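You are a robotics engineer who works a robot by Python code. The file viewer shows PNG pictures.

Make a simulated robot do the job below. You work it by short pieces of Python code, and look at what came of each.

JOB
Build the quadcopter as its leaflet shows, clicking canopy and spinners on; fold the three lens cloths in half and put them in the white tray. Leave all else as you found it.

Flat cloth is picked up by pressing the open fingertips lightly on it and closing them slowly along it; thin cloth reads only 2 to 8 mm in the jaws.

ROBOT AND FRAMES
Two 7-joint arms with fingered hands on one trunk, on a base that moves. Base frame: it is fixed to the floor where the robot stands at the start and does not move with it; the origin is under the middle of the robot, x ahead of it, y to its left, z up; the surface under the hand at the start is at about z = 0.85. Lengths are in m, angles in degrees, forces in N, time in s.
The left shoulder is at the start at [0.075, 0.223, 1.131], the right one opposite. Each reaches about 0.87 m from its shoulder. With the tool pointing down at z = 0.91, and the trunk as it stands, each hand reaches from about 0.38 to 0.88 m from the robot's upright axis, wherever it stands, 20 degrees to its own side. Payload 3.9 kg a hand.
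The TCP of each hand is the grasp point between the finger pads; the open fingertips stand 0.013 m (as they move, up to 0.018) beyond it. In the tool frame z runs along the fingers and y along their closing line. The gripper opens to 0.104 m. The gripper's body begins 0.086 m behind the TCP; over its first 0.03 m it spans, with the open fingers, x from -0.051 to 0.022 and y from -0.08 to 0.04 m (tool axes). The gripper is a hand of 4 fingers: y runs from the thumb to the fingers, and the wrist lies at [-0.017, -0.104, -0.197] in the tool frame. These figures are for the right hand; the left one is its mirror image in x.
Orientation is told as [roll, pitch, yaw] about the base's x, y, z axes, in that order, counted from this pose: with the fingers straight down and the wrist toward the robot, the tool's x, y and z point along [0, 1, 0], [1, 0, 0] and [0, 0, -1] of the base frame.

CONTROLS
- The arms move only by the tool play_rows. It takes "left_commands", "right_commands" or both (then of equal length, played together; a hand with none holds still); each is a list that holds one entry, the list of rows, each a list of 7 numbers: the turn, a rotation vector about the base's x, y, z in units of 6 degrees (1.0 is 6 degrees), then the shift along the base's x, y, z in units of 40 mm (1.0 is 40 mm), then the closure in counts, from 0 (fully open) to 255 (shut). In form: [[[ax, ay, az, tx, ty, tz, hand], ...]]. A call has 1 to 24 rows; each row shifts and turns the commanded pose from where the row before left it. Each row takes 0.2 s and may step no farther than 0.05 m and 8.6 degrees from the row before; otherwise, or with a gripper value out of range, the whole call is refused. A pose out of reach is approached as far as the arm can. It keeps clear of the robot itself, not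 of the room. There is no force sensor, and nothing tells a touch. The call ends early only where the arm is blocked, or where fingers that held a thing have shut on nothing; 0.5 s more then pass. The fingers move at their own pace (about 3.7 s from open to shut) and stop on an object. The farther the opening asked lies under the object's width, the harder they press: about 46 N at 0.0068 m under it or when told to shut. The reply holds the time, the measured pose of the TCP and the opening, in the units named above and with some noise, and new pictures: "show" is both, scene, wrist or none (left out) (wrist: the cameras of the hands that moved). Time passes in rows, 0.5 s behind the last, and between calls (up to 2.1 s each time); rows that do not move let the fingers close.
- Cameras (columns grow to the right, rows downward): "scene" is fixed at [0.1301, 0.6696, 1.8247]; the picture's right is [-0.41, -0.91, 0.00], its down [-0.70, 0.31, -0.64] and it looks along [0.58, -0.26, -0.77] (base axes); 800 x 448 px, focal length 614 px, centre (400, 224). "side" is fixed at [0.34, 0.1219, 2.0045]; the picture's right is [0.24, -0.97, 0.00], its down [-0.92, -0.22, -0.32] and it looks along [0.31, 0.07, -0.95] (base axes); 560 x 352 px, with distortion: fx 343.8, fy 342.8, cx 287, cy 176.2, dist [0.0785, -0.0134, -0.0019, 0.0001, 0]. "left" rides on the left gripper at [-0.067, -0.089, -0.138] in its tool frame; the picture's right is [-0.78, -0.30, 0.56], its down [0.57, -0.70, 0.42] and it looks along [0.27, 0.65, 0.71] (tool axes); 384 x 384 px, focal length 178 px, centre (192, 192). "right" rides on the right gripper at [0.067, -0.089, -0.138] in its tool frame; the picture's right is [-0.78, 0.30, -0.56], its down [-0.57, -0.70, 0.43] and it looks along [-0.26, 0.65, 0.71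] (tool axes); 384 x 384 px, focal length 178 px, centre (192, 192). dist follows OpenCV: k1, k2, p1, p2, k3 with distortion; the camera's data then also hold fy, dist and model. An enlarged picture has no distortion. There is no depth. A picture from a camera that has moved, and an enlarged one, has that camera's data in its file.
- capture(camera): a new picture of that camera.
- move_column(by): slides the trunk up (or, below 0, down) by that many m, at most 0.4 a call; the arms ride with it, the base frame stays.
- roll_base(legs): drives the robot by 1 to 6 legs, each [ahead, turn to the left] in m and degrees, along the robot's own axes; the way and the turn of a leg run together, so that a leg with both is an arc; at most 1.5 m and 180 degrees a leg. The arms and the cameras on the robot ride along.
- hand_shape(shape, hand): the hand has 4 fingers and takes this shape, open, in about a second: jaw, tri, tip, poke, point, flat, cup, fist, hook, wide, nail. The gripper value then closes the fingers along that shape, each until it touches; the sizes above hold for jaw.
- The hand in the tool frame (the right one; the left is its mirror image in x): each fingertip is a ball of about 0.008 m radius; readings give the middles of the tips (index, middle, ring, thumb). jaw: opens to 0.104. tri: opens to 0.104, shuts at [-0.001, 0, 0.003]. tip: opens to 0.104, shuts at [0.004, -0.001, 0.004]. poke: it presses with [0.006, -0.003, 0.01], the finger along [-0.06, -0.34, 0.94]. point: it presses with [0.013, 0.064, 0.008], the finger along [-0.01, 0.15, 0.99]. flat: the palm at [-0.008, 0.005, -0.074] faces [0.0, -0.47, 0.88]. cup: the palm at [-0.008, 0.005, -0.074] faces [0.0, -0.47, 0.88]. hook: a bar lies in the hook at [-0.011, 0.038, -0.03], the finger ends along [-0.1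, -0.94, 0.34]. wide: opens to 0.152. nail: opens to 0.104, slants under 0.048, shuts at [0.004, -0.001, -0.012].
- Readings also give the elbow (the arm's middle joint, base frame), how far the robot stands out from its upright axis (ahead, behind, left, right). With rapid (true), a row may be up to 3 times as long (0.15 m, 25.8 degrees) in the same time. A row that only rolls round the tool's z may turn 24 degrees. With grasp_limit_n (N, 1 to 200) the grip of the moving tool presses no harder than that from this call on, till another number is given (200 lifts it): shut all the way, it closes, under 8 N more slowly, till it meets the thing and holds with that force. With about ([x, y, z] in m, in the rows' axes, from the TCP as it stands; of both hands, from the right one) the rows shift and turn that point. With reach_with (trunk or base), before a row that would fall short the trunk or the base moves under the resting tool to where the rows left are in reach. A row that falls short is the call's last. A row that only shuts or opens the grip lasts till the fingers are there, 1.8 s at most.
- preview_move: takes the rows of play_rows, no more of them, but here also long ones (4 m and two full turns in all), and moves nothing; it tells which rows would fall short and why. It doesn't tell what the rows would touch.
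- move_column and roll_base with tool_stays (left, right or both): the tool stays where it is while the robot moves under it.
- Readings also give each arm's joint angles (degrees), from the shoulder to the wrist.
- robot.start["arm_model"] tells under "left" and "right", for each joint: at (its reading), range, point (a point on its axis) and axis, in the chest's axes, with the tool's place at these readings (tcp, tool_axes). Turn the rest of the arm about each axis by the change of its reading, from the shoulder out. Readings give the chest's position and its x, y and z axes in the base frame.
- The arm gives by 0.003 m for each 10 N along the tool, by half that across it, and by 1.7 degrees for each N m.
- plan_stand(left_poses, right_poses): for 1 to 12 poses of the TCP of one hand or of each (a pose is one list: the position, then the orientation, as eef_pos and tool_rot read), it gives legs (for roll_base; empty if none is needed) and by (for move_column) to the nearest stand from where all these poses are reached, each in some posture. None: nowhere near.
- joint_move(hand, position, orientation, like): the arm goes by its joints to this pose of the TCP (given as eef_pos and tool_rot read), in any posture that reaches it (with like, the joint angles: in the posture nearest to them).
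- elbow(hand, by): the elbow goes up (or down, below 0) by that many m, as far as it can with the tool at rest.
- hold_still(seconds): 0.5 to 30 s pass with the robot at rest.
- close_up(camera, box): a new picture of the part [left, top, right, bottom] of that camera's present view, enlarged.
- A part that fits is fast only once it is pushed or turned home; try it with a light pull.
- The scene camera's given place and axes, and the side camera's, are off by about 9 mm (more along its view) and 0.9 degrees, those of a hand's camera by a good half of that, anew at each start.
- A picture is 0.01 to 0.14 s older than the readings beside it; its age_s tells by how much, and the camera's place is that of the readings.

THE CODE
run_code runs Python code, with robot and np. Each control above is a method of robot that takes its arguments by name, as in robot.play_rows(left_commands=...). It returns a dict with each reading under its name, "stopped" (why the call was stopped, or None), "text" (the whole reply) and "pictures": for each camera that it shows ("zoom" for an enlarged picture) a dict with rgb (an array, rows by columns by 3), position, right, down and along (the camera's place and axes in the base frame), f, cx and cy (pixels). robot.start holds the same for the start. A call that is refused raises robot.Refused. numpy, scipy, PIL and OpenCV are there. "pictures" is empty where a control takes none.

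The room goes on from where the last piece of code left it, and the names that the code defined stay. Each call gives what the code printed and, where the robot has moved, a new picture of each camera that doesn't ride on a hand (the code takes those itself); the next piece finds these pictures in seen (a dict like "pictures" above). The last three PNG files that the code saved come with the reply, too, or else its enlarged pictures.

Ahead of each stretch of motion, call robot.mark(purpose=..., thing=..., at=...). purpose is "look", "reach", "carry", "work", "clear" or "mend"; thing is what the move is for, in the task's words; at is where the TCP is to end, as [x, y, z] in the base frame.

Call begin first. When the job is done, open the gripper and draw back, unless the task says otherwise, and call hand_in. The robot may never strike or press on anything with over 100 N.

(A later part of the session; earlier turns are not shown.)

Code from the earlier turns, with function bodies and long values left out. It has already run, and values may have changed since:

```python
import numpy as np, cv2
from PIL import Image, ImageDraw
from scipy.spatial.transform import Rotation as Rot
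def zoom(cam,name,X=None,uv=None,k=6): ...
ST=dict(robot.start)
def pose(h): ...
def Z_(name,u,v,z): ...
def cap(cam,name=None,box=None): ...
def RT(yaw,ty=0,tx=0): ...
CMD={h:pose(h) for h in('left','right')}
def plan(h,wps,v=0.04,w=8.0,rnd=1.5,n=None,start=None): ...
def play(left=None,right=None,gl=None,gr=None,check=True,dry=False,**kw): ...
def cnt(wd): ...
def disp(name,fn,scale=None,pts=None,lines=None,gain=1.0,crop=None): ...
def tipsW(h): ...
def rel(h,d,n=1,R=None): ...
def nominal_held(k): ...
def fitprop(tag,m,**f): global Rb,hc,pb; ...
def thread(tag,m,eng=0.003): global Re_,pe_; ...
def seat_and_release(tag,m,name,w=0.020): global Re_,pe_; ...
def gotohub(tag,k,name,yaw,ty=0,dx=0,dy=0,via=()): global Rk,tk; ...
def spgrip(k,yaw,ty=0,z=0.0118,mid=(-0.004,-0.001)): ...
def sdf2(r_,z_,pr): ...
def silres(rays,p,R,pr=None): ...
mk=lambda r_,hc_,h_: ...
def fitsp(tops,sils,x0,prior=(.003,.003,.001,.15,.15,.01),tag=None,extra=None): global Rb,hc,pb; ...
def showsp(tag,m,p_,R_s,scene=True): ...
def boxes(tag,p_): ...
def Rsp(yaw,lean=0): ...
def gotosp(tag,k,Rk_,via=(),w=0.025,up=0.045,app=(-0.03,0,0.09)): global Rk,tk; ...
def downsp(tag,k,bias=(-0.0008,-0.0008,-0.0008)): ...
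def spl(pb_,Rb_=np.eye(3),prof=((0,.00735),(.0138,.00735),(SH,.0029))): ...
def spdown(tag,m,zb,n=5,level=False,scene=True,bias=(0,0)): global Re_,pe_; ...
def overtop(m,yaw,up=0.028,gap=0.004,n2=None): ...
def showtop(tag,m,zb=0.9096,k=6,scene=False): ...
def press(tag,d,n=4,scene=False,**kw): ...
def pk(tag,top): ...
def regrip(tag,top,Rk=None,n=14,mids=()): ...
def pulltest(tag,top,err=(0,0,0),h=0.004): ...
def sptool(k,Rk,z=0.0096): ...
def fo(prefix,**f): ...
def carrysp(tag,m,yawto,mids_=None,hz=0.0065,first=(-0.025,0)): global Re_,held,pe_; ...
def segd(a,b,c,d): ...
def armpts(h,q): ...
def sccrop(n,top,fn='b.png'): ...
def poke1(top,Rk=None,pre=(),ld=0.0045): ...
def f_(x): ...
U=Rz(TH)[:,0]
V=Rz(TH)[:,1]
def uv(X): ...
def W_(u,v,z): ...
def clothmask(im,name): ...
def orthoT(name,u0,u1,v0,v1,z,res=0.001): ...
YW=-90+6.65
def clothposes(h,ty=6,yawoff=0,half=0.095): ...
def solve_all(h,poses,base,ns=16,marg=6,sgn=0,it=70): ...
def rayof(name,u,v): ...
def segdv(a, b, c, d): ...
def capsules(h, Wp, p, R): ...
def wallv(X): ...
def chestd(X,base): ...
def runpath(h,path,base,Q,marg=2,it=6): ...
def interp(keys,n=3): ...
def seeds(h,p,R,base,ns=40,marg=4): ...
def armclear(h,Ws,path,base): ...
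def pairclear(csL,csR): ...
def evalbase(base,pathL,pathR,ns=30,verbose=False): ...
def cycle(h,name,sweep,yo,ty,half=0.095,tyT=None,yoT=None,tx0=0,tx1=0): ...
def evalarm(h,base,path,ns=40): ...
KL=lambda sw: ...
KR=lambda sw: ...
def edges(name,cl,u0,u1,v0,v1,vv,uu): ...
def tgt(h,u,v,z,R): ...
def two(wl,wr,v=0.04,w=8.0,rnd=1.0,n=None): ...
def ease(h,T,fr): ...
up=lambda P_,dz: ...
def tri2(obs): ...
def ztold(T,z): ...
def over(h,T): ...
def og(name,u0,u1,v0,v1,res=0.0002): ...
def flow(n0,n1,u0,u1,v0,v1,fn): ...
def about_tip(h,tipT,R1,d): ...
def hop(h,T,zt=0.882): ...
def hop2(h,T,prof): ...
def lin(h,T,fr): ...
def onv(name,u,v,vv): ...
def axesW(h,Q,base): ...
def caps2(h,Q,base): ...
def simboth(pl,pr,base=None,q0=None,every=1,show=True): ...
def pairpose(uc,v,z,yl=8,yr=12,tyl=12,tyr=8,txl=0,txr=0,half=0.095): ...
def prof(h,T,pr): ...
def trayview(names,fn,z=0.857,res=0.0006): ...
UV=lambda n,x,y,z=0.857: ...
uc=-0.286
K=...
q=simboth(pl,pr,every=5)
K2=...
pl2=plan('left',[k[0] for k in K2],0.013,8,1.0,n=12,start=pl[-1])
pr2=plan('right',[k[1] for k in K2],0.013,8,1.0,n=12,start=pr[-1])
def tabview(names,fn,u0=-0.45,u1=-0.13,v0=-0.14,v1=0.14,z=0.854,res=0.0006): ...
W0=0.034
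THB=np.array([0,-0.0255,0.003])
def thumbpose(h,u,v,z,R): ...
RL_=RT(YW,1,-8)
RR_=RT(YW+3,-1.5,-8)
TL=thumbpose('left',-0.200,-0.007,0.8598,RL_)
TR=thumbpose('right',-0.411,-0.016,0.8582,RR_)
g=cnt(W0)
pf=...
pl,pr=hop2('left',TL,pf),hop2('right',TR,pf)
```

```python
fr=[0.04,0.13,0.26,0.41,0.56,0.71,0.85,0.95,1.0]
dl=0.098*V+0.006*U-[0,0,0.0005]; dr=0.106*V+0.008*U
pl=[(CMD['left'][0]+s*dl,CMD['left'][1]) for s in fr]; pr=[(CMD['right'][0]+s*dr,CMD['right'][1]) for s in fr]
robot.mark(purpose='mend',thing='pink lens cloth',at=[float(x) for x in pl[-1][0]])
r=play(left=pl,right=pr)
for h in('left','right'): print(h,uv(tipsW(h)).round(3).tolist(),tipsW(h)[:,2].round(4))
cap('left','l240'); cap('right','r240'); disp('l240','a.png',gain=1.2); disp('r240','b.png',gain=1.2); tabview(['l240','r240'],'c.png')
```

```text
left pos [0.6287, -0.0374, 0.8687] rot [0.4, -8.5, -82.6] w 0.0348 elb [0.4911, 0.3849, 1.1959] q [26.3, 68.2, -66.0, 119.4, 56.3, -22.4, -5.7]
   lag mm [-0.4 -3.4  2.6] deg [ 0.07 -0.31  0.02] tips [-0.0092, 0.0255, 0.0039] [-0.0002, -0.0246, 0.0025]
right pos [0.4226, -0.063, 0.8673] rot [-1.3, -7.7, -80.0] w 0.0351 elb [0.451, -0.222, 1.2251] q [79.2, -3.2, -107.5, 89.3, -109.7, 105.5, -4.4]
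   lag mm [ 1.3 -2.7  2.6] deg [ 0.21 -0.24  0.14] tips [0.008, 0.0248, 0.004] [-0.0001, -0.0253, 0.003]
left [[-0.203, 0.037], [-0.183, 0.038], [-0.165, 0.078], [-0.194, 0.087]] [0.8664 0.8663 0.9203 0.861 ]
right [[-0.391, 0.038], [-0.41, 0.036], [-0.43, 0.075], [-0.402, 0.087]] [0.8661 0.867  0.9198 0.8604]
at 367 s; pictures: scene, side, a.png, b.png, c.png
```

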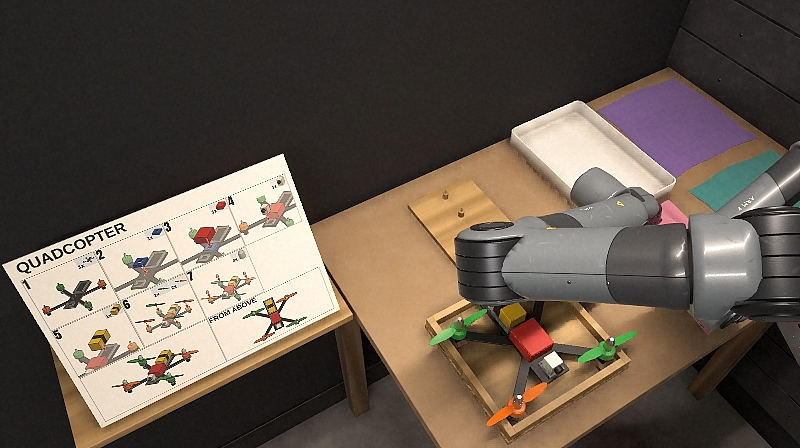

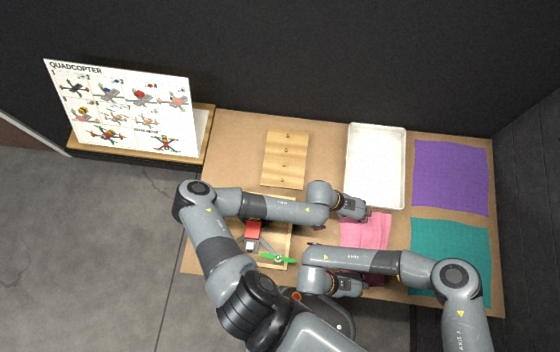

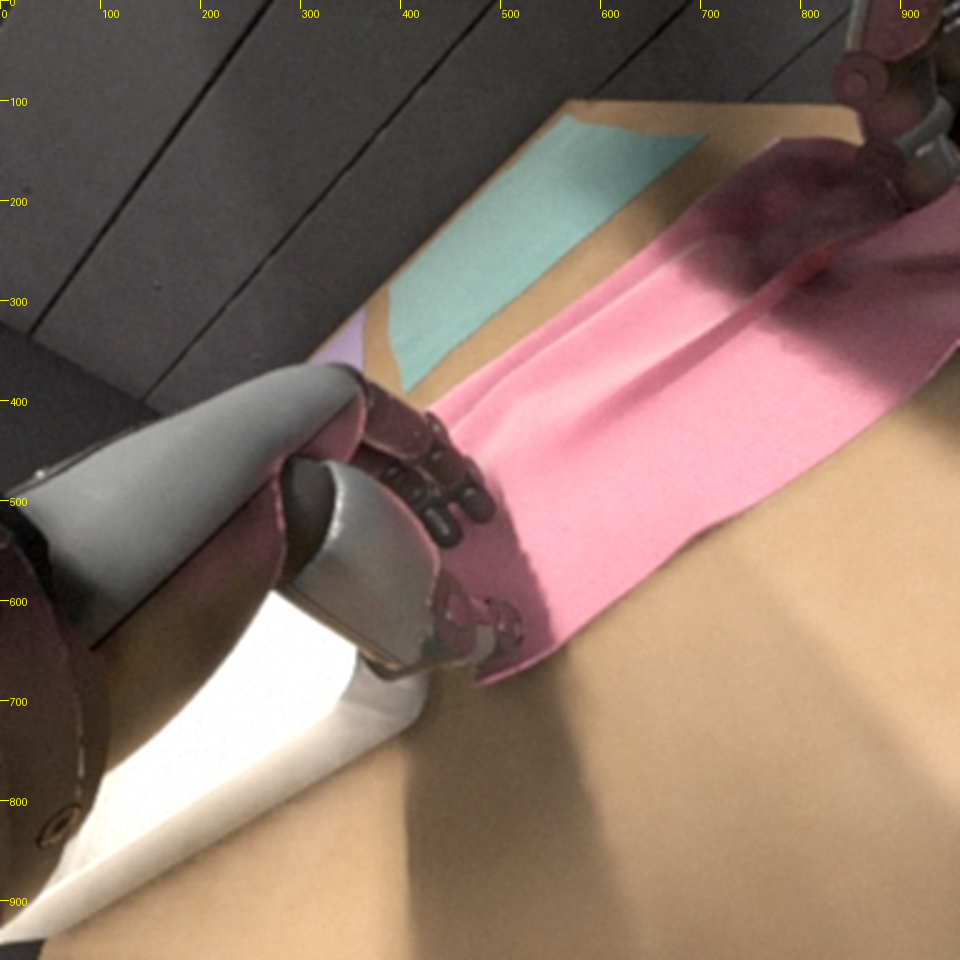

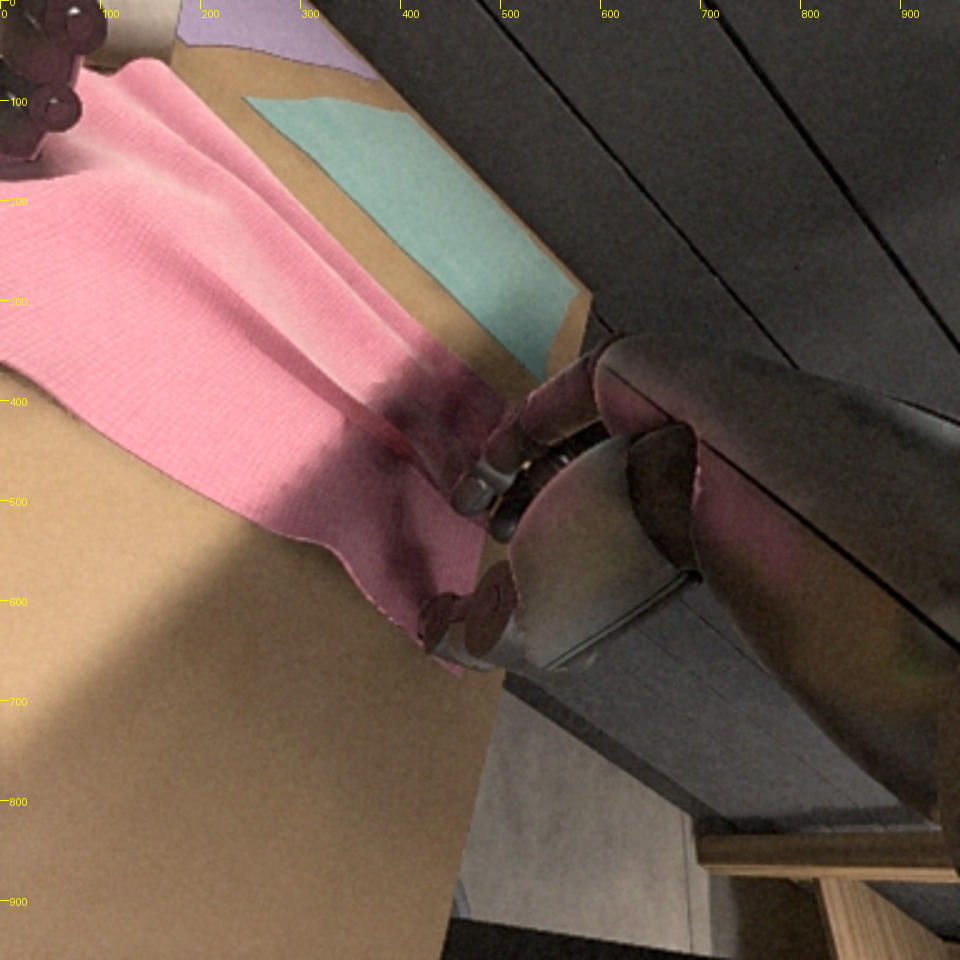

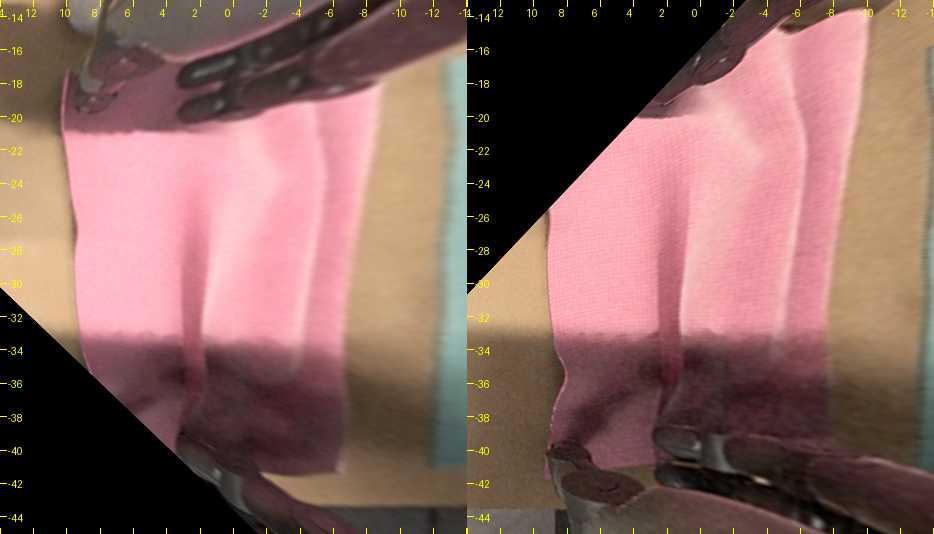

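```python
GL=ztold(tgt('left',-0.194,0.079,0.86,RT(YW,1.0,-1.2)),0.8616); GRt=ztold(tgt('right',-0.388,0.073,0.86,RT(YW+2,-1.5,-1.0)),0.8606)
robot.mark(purpose='work',thing='pink lens cloth',at=[float(x) for x in GL[0]])
def seq(h,T,lift):
    p0,Ra=CMD[h]; out=[(p0+0.007*V,Ra),(p0+0.015*V,Ra)]; p1=out[-1][0]; rv=Rot.from_matrix(T[1]@Ra.T).as_rotvec()
    for s,l in((0.0,1),(0.35,1),(0.7,1),(1,0.7),(1,0.25),(1,0)):
        out.append((p1+s*(T[0]-p1)+[0,0,lift*l],Rot.from_rotvec(s*rv).as_matrix()@Ra))
    return out
r=play(left=seq('left',GL,0.0005),right=seq('right',GRt,0.008))
for h in('left','right'): print(h,uv(tipsW(h)).round(3).tolist(),tipsW(h)[:,2].round(4))
zoom('left','l241',X=pose('left')[0],k=2.0); disp('l241','a.png',gain=1.5); zoom('right','r241',X=pose('right')[0],k=2.0); disp('r241','b.png',gain=1.5)
cap('left','l242'); cap('right','r242'); tabview(['l242','r242'],'c.png')
```

```text
left pos [0.6265, -0.0224, 0.8628] rot [0.5, -1.9, -82.7] w 0.0251 elb [0.495, 0.383, 1.198] q [27.7, 68.1, -66.6, 120.1, 54.3, -29.7, -2.8]
   lag mm [-0.1 -0.6  1.2] deg [-0.21 -0.2  -0.06] tips [-0.0082, 0.0169, 0.0018] [-0.001, -0.0123, 0.0003]
right pos [0.434, -0.0498, 0.8636] rot [-1.5, -0.3, -80.8] w 0.0335 elb [0.4501, -0.2459, 1.2221] q [77.3, 1.3, -104.1, 91.1, -112.1, 101.0, -7.2]
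   lag mm [0.6 1.3 3. ] deg [0.53 0.03 0.28] tips [0.008, 0.0248, 0.004] [-0.0001, -0.0253, 0.003]
left [[-0.202, 0.062], [-0.183, 0.062], [-0.165, 0.087], [-0.195, 0.091]] [0.8597 0.8598 0.9203 0.8606]
right [[-0.378, 0.049], [-0.397, 0.049], [-0.416, 0.08], [-0.388, 0.099]] [0.859  0.8593 0.9175 0.8598]
at 369 s; pictures: scene, side, a.png, b.png, c.png
```

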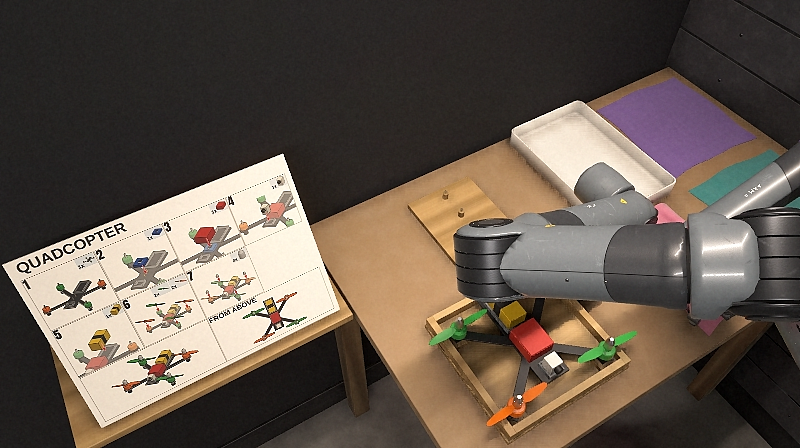

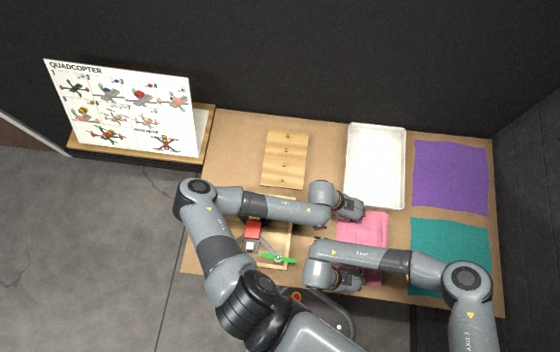

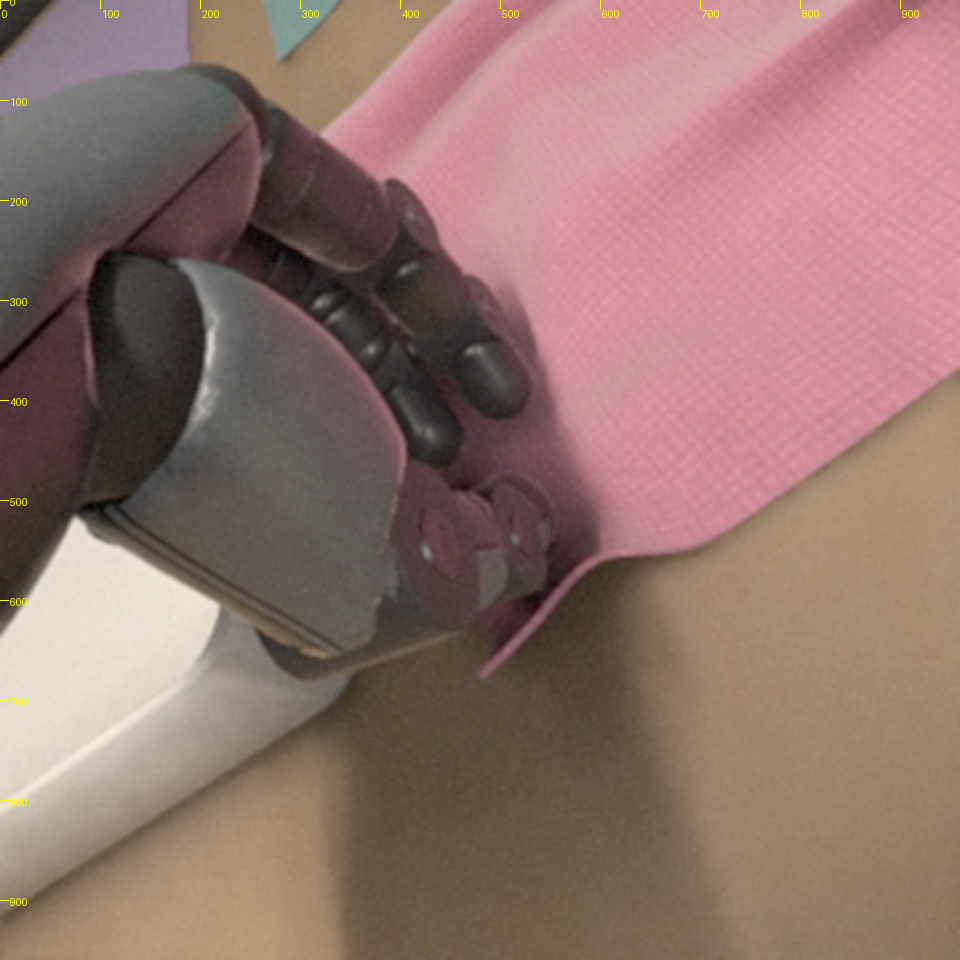

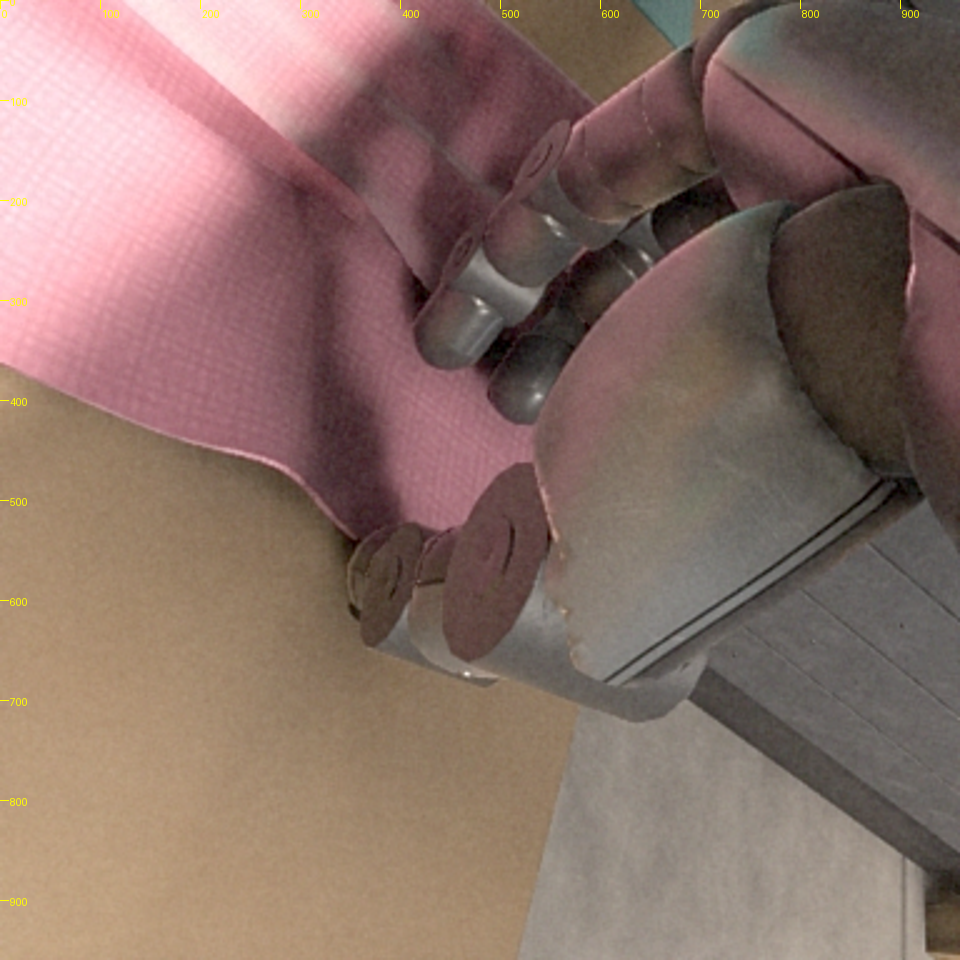

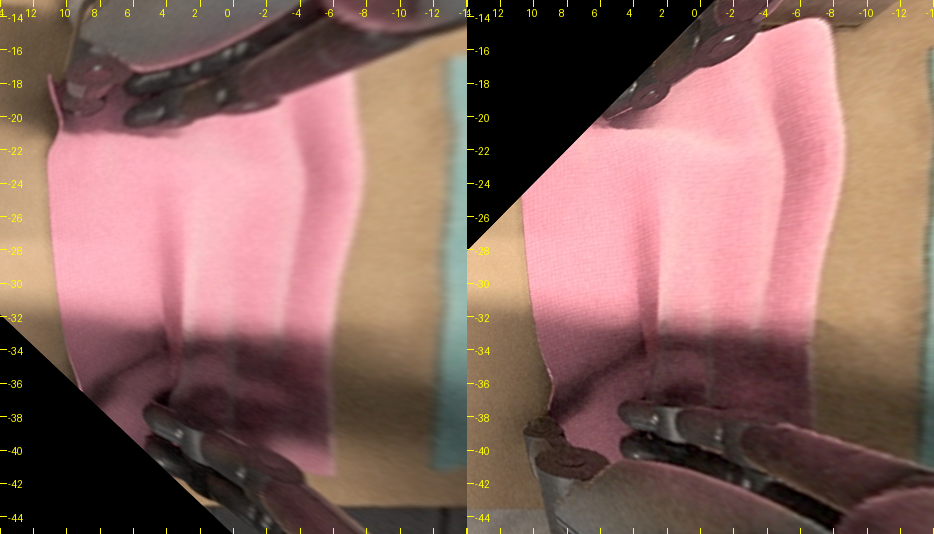

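```python
r=play(left=rel('left',[0,0,0],2),right=rel('right',[0,0,0],2),gl=255,gr=255,grasp_limit_n=18)
print(ST['left_fingertips'],ST['right_fingertips'],ST['clock'])
zoom('left','l243',X=pose('left')[0],k=2.0); disp('l243','a.png',gain=1.5); zoom('right','r243',X=pose('right')[0],k=2.0); disp('r243','b.png',gain=1.5)
cap('left','l244'); cap('right','r244'); tabview(['l244','r244'],'c.png')
```

```text
left pos [0.6256, -0.0233, 0.8652] rot [0.4, -1.8, -82.8] w 0.0076 elb [0.497, 0.3821, 1.199] q [28.1, 68.1, -66.6, 120.3, 54.6, -30.2, -2.7]
   lag mm [-1.  -1.5  3.6] deg [-0.12 -0.08 -0.16] tips [-0.0075, 0.0109, 0.0031] [-0.0009, -0.0042, 0.0004]
right pos [0.4336, -0.0484, 0.8628] rot [-1.4, -0.6, -80.7] w 0.0 elb [0.45, -0.244, 1.221] q [77.3, 0.9, -104.2, 90.7, -112.1, 101.2, -7.2]
   lag mm [0.2 2.7 2.2] deg [ 0.25 -0.12  0.38] tips [0.0071, 0.0051, 0.0026] [-0.0028, 0.0016, 0.0014]
[[-0.0075, 0.0109, 0.0031], [0.0112, 0.0091, 0.0028], [0.0308, -0.0038, -0.0643], [-0.0009, -0.0042, 0.0004]] [[0.0071, 0.0051, 0.0026], [-0.0103, 0.0122, 0.0013], [-0.03, -0.007, -0.0616], [-0.0028, 0.0016, 0.0014]] 372.9
at 373 s; pictures: scene, side, a.png, b.png, c.png
```

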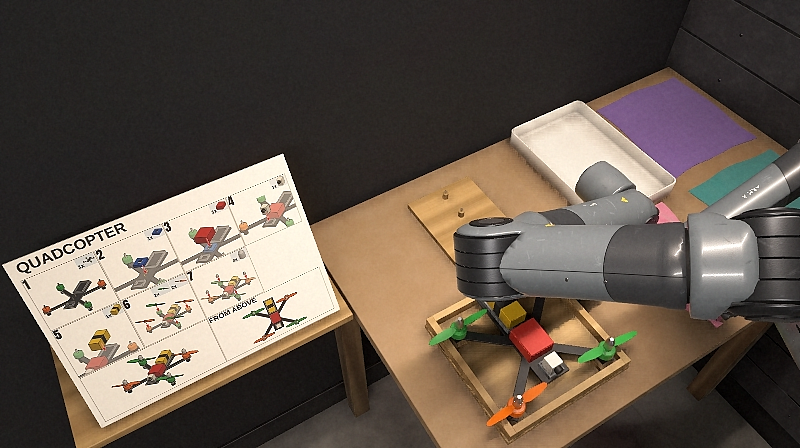

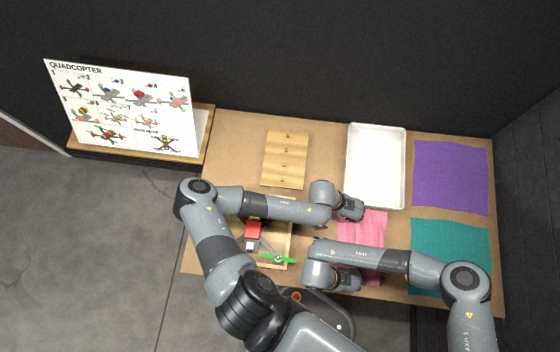

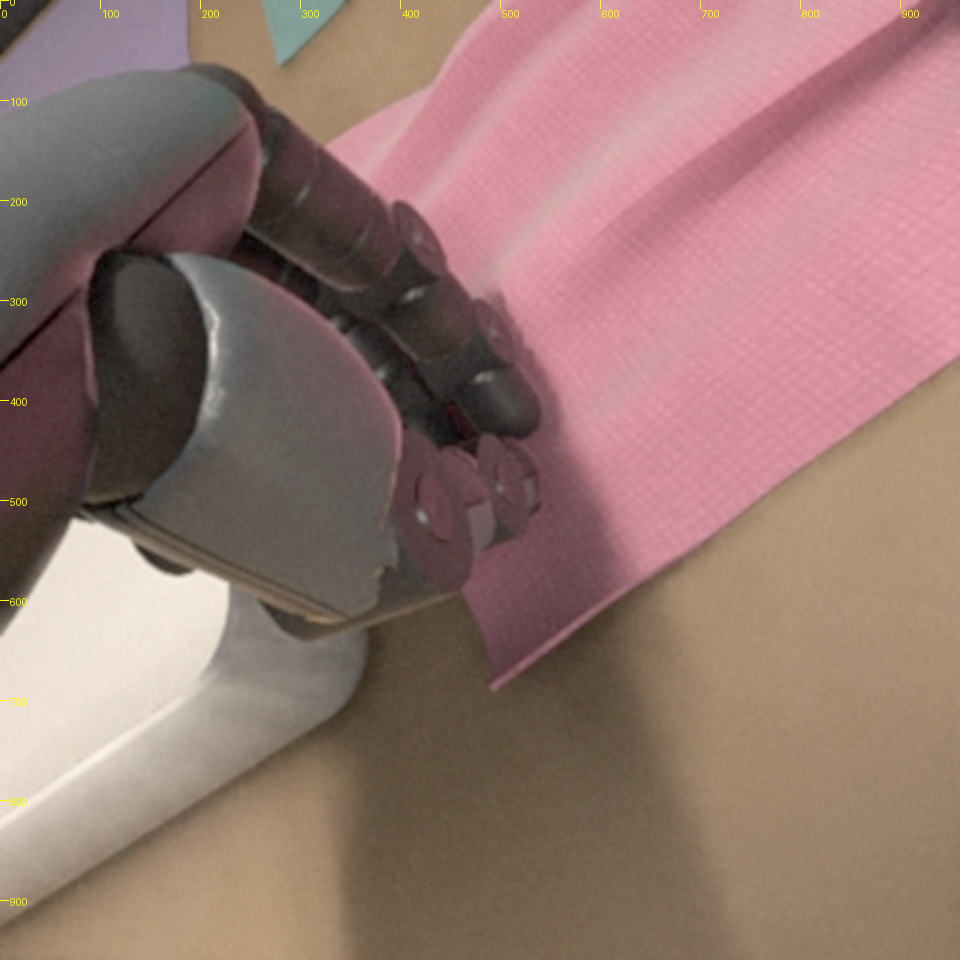

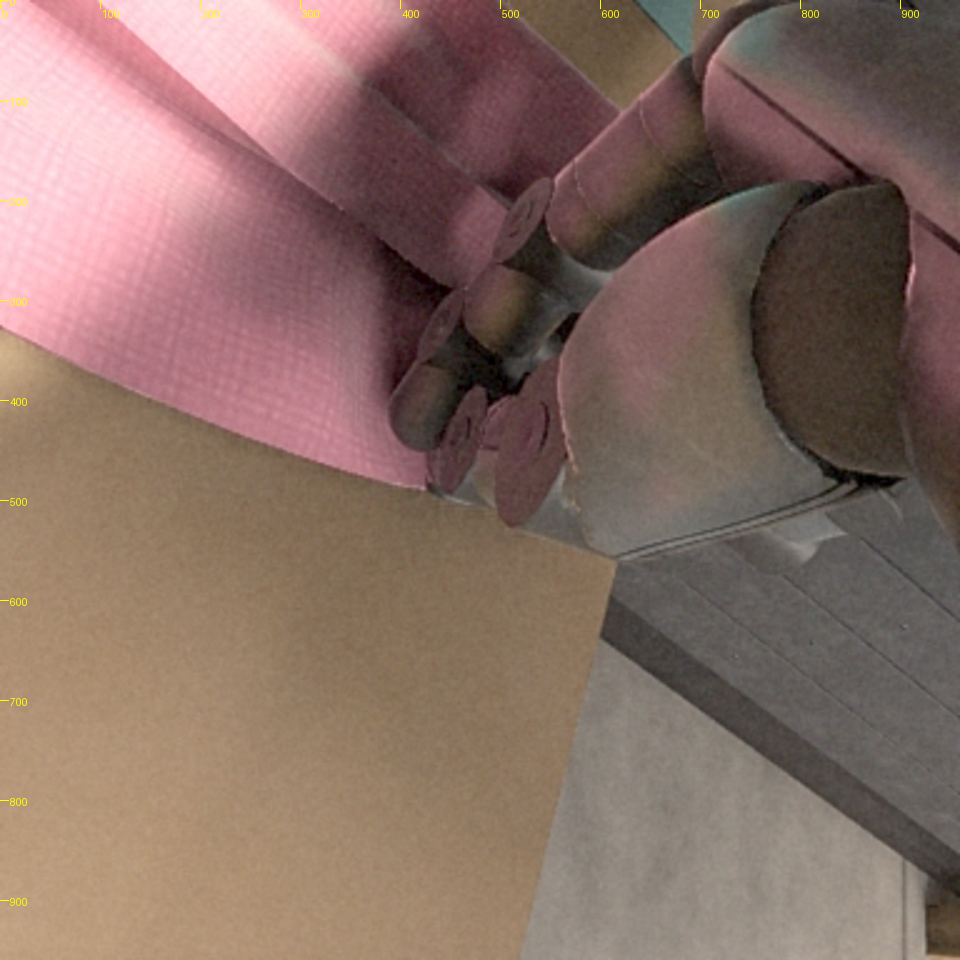

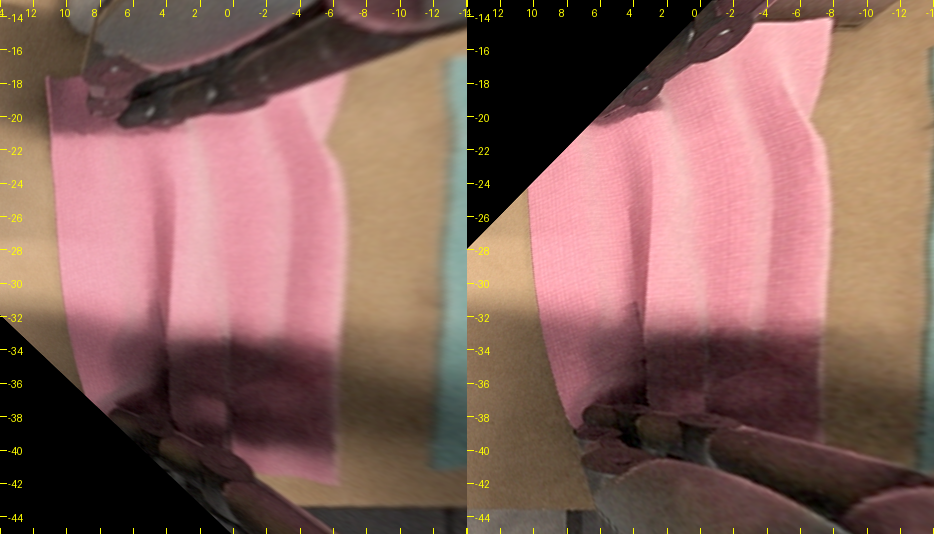

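```python
TL=ztold(tgt('left',-0.192,0.02,0.86,RT(YW,1.0,-1.2)),0.905); TR=ztold(tgt('right',-0.386,0.02,0.86,RT(YW+2,-1.5,-1.0)),0.904)
robot.mark(purpose='mend',thing='pink lens cloth',at=[float(x) for x in TL[0]-[0,0,0.043]])
pf=[(0,0.1),(0,0.3),(0.05,0.55),(0.2,0.8),(0.45,0.95),(0.7,1),(0.9,1),(1,1)]
g=cnt(0.04)
r=play(left=prof('left',TL,pf),right=prof('right',TR,pf),gl=[255,255]+[g]*6,gr=[255,255]+[g]*6)
cap('left','l245'); cap('right','r245'); disp('l245','a.png',gain=1.2); disp('r245','b.png',gain=1.2); cap('side','d245',[310,200,430,310]); tabview(['l245','r245','d245'],'c.png')
```

```text
left pos [0.6351, -0.0806, 0.9051] rot [0.2, -1.4, -82.8] w 0.0402 elb [0.5232, 0.349, 1.1911] q [35.4, 61.8, -66.0, 120.1, 54.2, -38.3, 3.7]
   lag mm [ 0.1 -0.2  0.1] deg [ 0.25  0.13 -0.14] tips [-0.0092, 0.0281, 0.0045] [0.0001, -0.0282, 0.0035]
right pos [0.4426, -0.1027, 0.9026] rot [-1.6, -0.8, -80.7] w 0.0378 elb [0.455, -0.295, 1.2649] q [83.2, 12.7, -103.6, 102.9, -109.4, 100.4, -7.6]
   lag mm [ 1.1  0.6 -1.4] deg [0.   0.05 0.38] tips [0.0095, 0.0282, 0.004] [-0.0004, -0.0286, 0.0029]
at 375 s; pictures: scene, side, a.png, b.png, c.png
```

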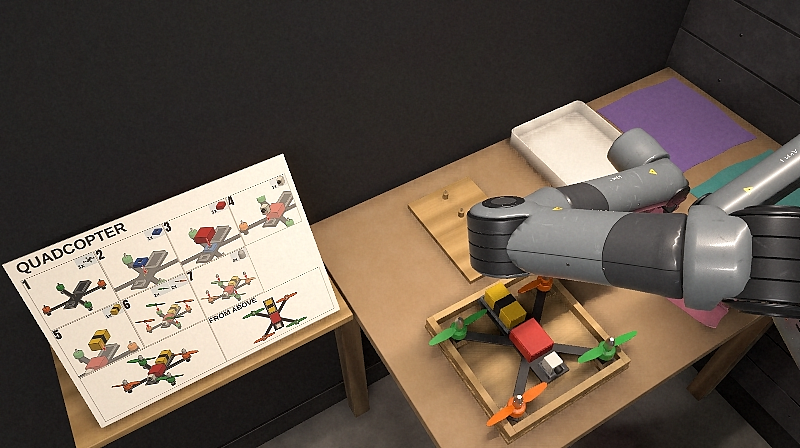

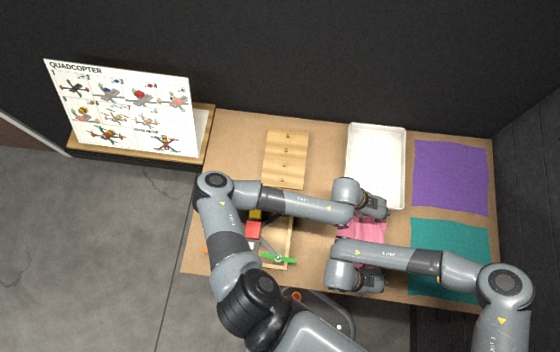

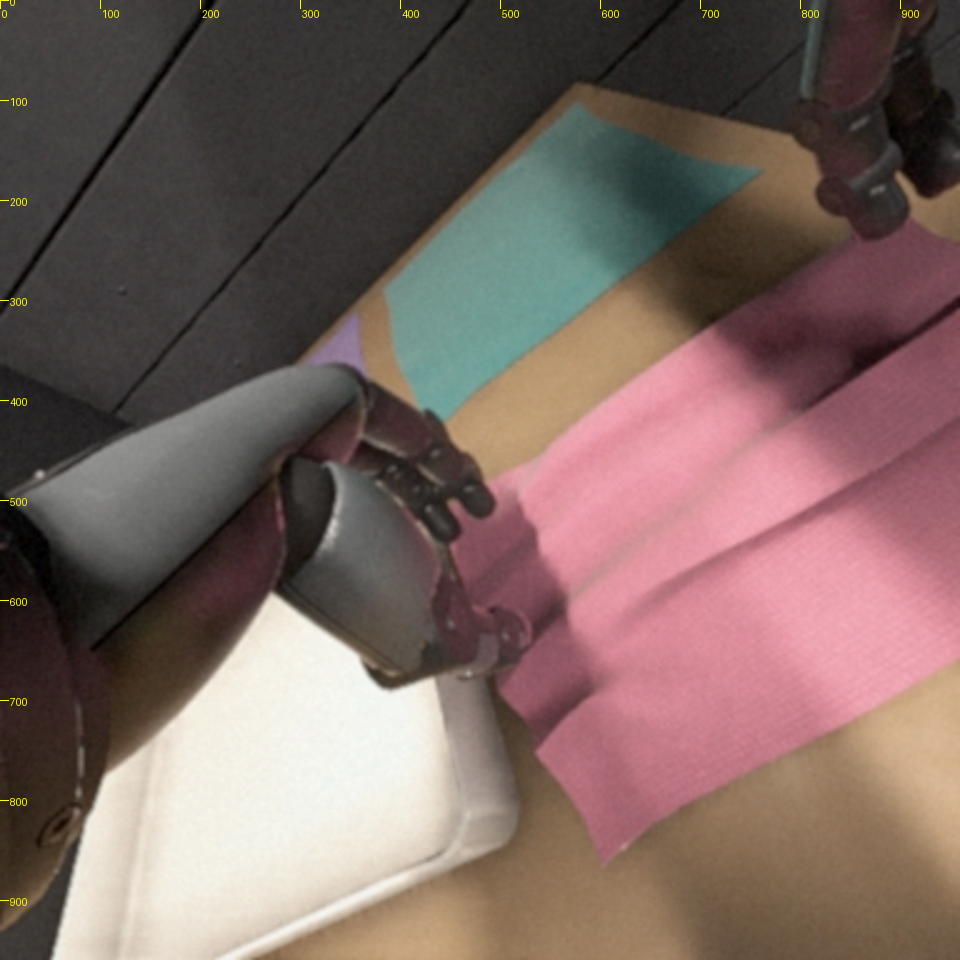

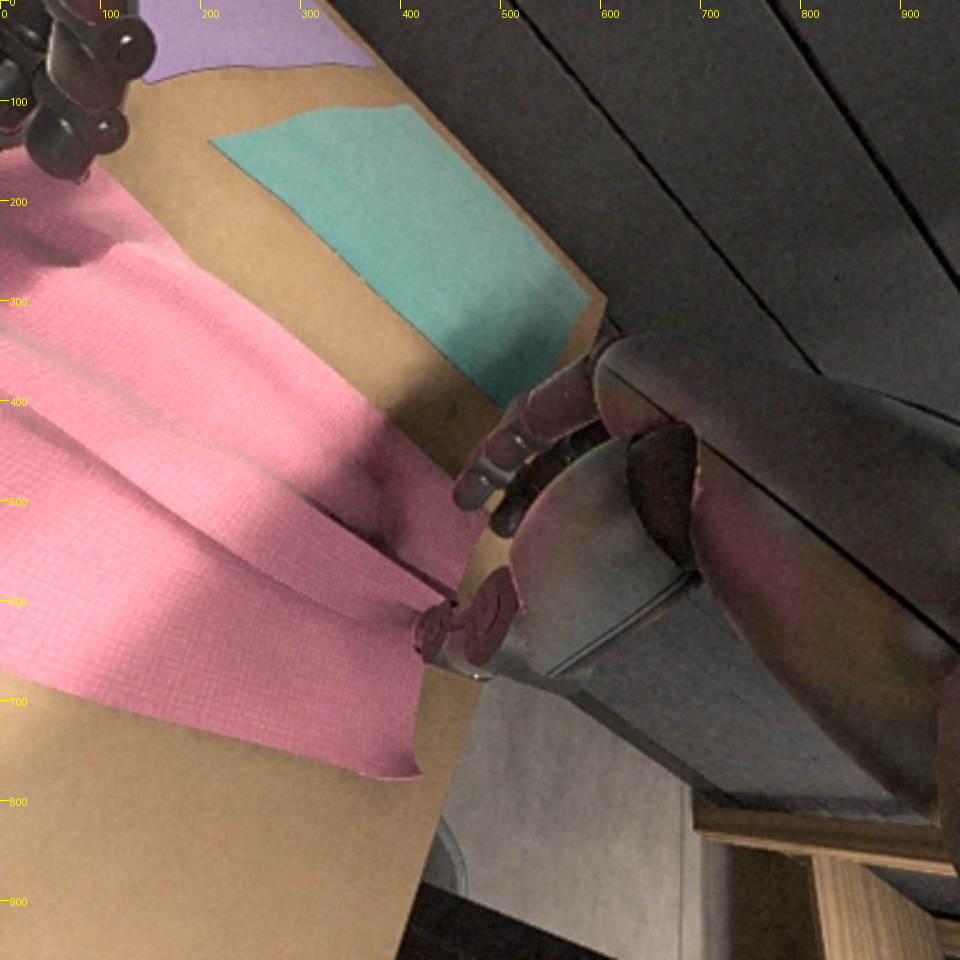

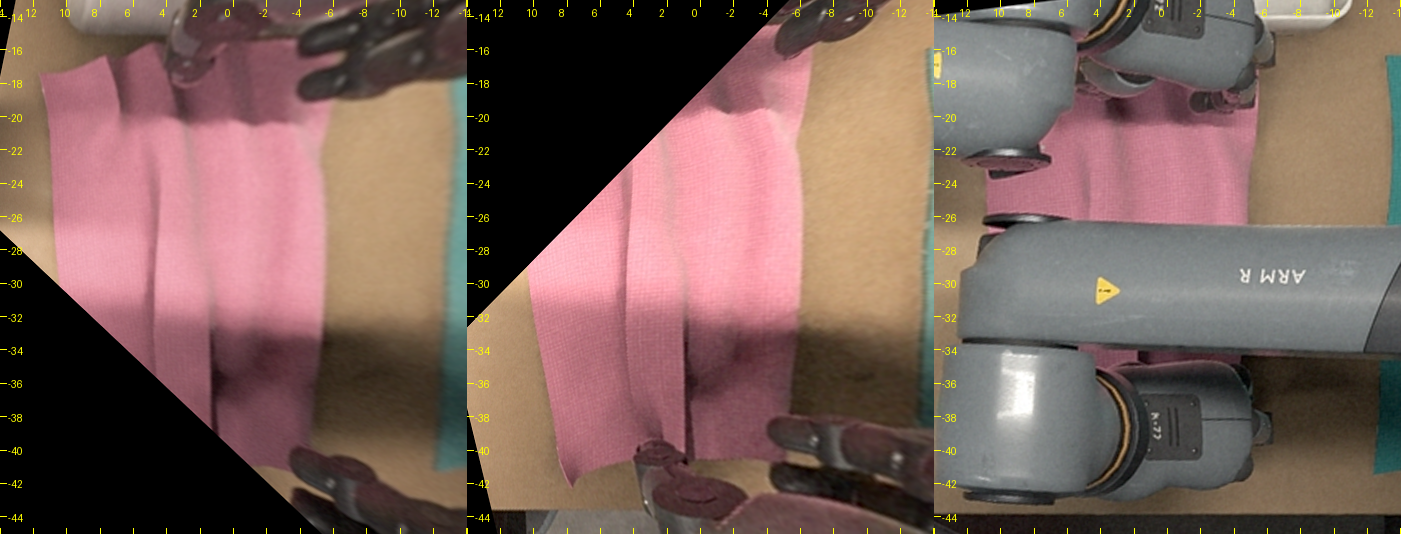

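```python
THB=np.array([0,-0.0555,0.002])
RL_=RT(YW,1,-10); RR_=RT(YW+5,-1.5,-10)
TL=thumbpose('left',-0.195,0.088,0.8596,RL_); TR=thumbpose('right',-0.385,0.060,0.8580,RR_)
pf=[(0.15,0.9),(0.35,0.8),(0.55,0.7),(0.75,0.6),(0.9,0.5),(1,0.4),(1,0.3),(1,0.2),(1,0.1),(1,0.03),(1,0)]
pf=[(s,1-z) for s,z in pf]
pl,pr=prof('left',TL,pf),prof('right',TR,pf)
fr=[0.04,0.12,0.24,0.37,0.5,0.63,0.76,0.88,0.96,1.0]
dl=0.097*V; dr=0.124*V
pl2=[(TL[0]+s*dl,TL[1]) for s in fr]; pr2=[(TR[0]+s*dr,TR[1]) for s in fr]
simboth(pl+pl2,pr+pr2,every=5); print(play(left=pl+pl2,right=pr+pr2,dry=True)[1][:400])
print(uv(Z_('s200',940,497,0.92)),uv(Z_('s200',908,497,0.875)))
```

```text
0 L [-0.193  0.025  0.902] [ 34  62 -66 120  53 -36   3] True w 0.311 | R [  83   12 -104  102 -110  101   -7] True w 0.181 | pair 0.029
5 L [-0.195  0.037  0.885] [ 28  65 -66 119  54 -24  -2] True w 0.314 | R [  83    6 -108   96 -111  105   -8] True w 0.207 | pair 0.029
10 L [-0.195  0.037  0.872] [ 28  64 -66 117  53 -23  -3] True w 0.314 | R [  81    5 -110   94 -112  103   -9] True w 0.210 | pair 0.029
15 L [-0.195  0.085  0.872] [ 27  73 -68 121  59 -17  -8] True w 0.314 | R [  80   -5 -107   85 -111  107   -9] True w 0.260 | pair 0.028
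20 L [-0.195  0.134  0.872] [ 30  82 -74 124  72 -10 -19] True w 0.314 | R [  78  -16 -105   74 -110  110  -10] True w 0.266 | pair 0.027
min pair 0.027 wallL 0.311 wallR 0.181 ok True True
every row is in reach
left fingertips at the last pose, as now bent (base frame): [[0.615, 0.0, 0.873], [0.634, 0.002, 0.873], [0.647, 0.049, 0.924], [0.616, 0.057, 0.864]]
right fingertips at the last pose, as now bent (base frame): [[0.45, -0.018, 0.868], [0.431, -0.022, 0.869], [0.405, 0.017, 0.921], [0.43, 0.034, 0.86]]
[[-0.3582  0.2529]] [[-0.3274  0.2553]]
at 375 s; pictures: scene, side
```

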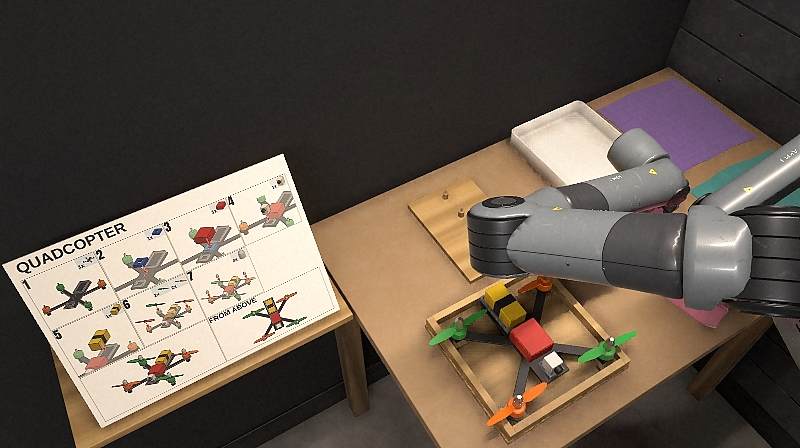

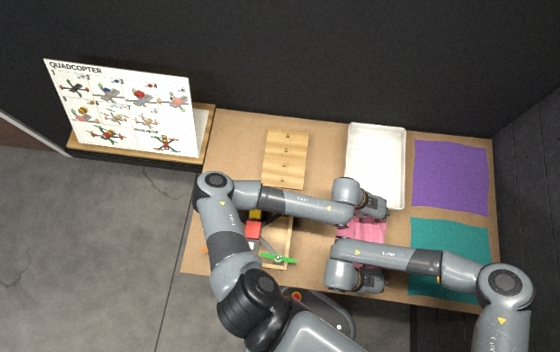

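```python
robot.mark(purpose='mend',thing='pink lens cloth',at=[float(x) for x in pl2[-1][0]])
g=cnt(0.095)
r=play(left=pl+[pl[-1]]+pl2,right=pr+[pr[-1]]+pr2,gl=g,gr=g)
for h in('left','right'): print(h,uv(tipsW(h)).round(3).tolist(),tipsW(h)[:,2].round(4))
cap('left','l246'); cap('right','r246'); disp('l246','a.png',gain=1.2); disp('r246','b.png',gain=1.2); cap('side','d246',[290,200,410,310]); tabview(['l246','r246','d246'],'c.png',v0=-0.07,v1=0.24)
```

```text
left pos [0.6204, 0.0277, 0.8722] rot [0.4, -10.2, -82.9] w 0.0923 elb [0.4819, 0.4151, 1.258] q [29.8, 82.0, -73.7, 124.5, 72.0, -10.8, -18.9]
   lag mm [ 0.6 -1.8  0.6] deg [ 0.29 -0.18 -0.24] tips [-0.0114, 0.0548, 0.0044] [0.0003, -0.0556, 0.0025]
right pos [0.4362, 0.0046, 0.8714] rot [-1.6, -9.2, -78.1] w 0.0956 elb [0.428, -0.1781, 1.184] q [70.4, -13.2, -99.6, 75.5, -120.5, 115.7, -13.3]
   lag mm [ 1.2 -1.8  1.9] deg [ 0.62  0.18 -0.04] tips [0.0128, 0.0545, 0.0045] [0.0004, -0.0523, 0.0029]
left [[-0.207, 0.075], [-0.184, 0.074], [-0.165, 0.146], [-0.194, 0.184]] [0.8746 0.8758 0.9226 0.858 ]
right [[-0.361, 0.074], [-0.386, 0.071], [-0.409, 0.141], [-0.383, 0.178]] [0.8747 0.8754 0.9233 0.8591]
at 380 s; pictures: scene, side, a.png, b.png, c.png
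```

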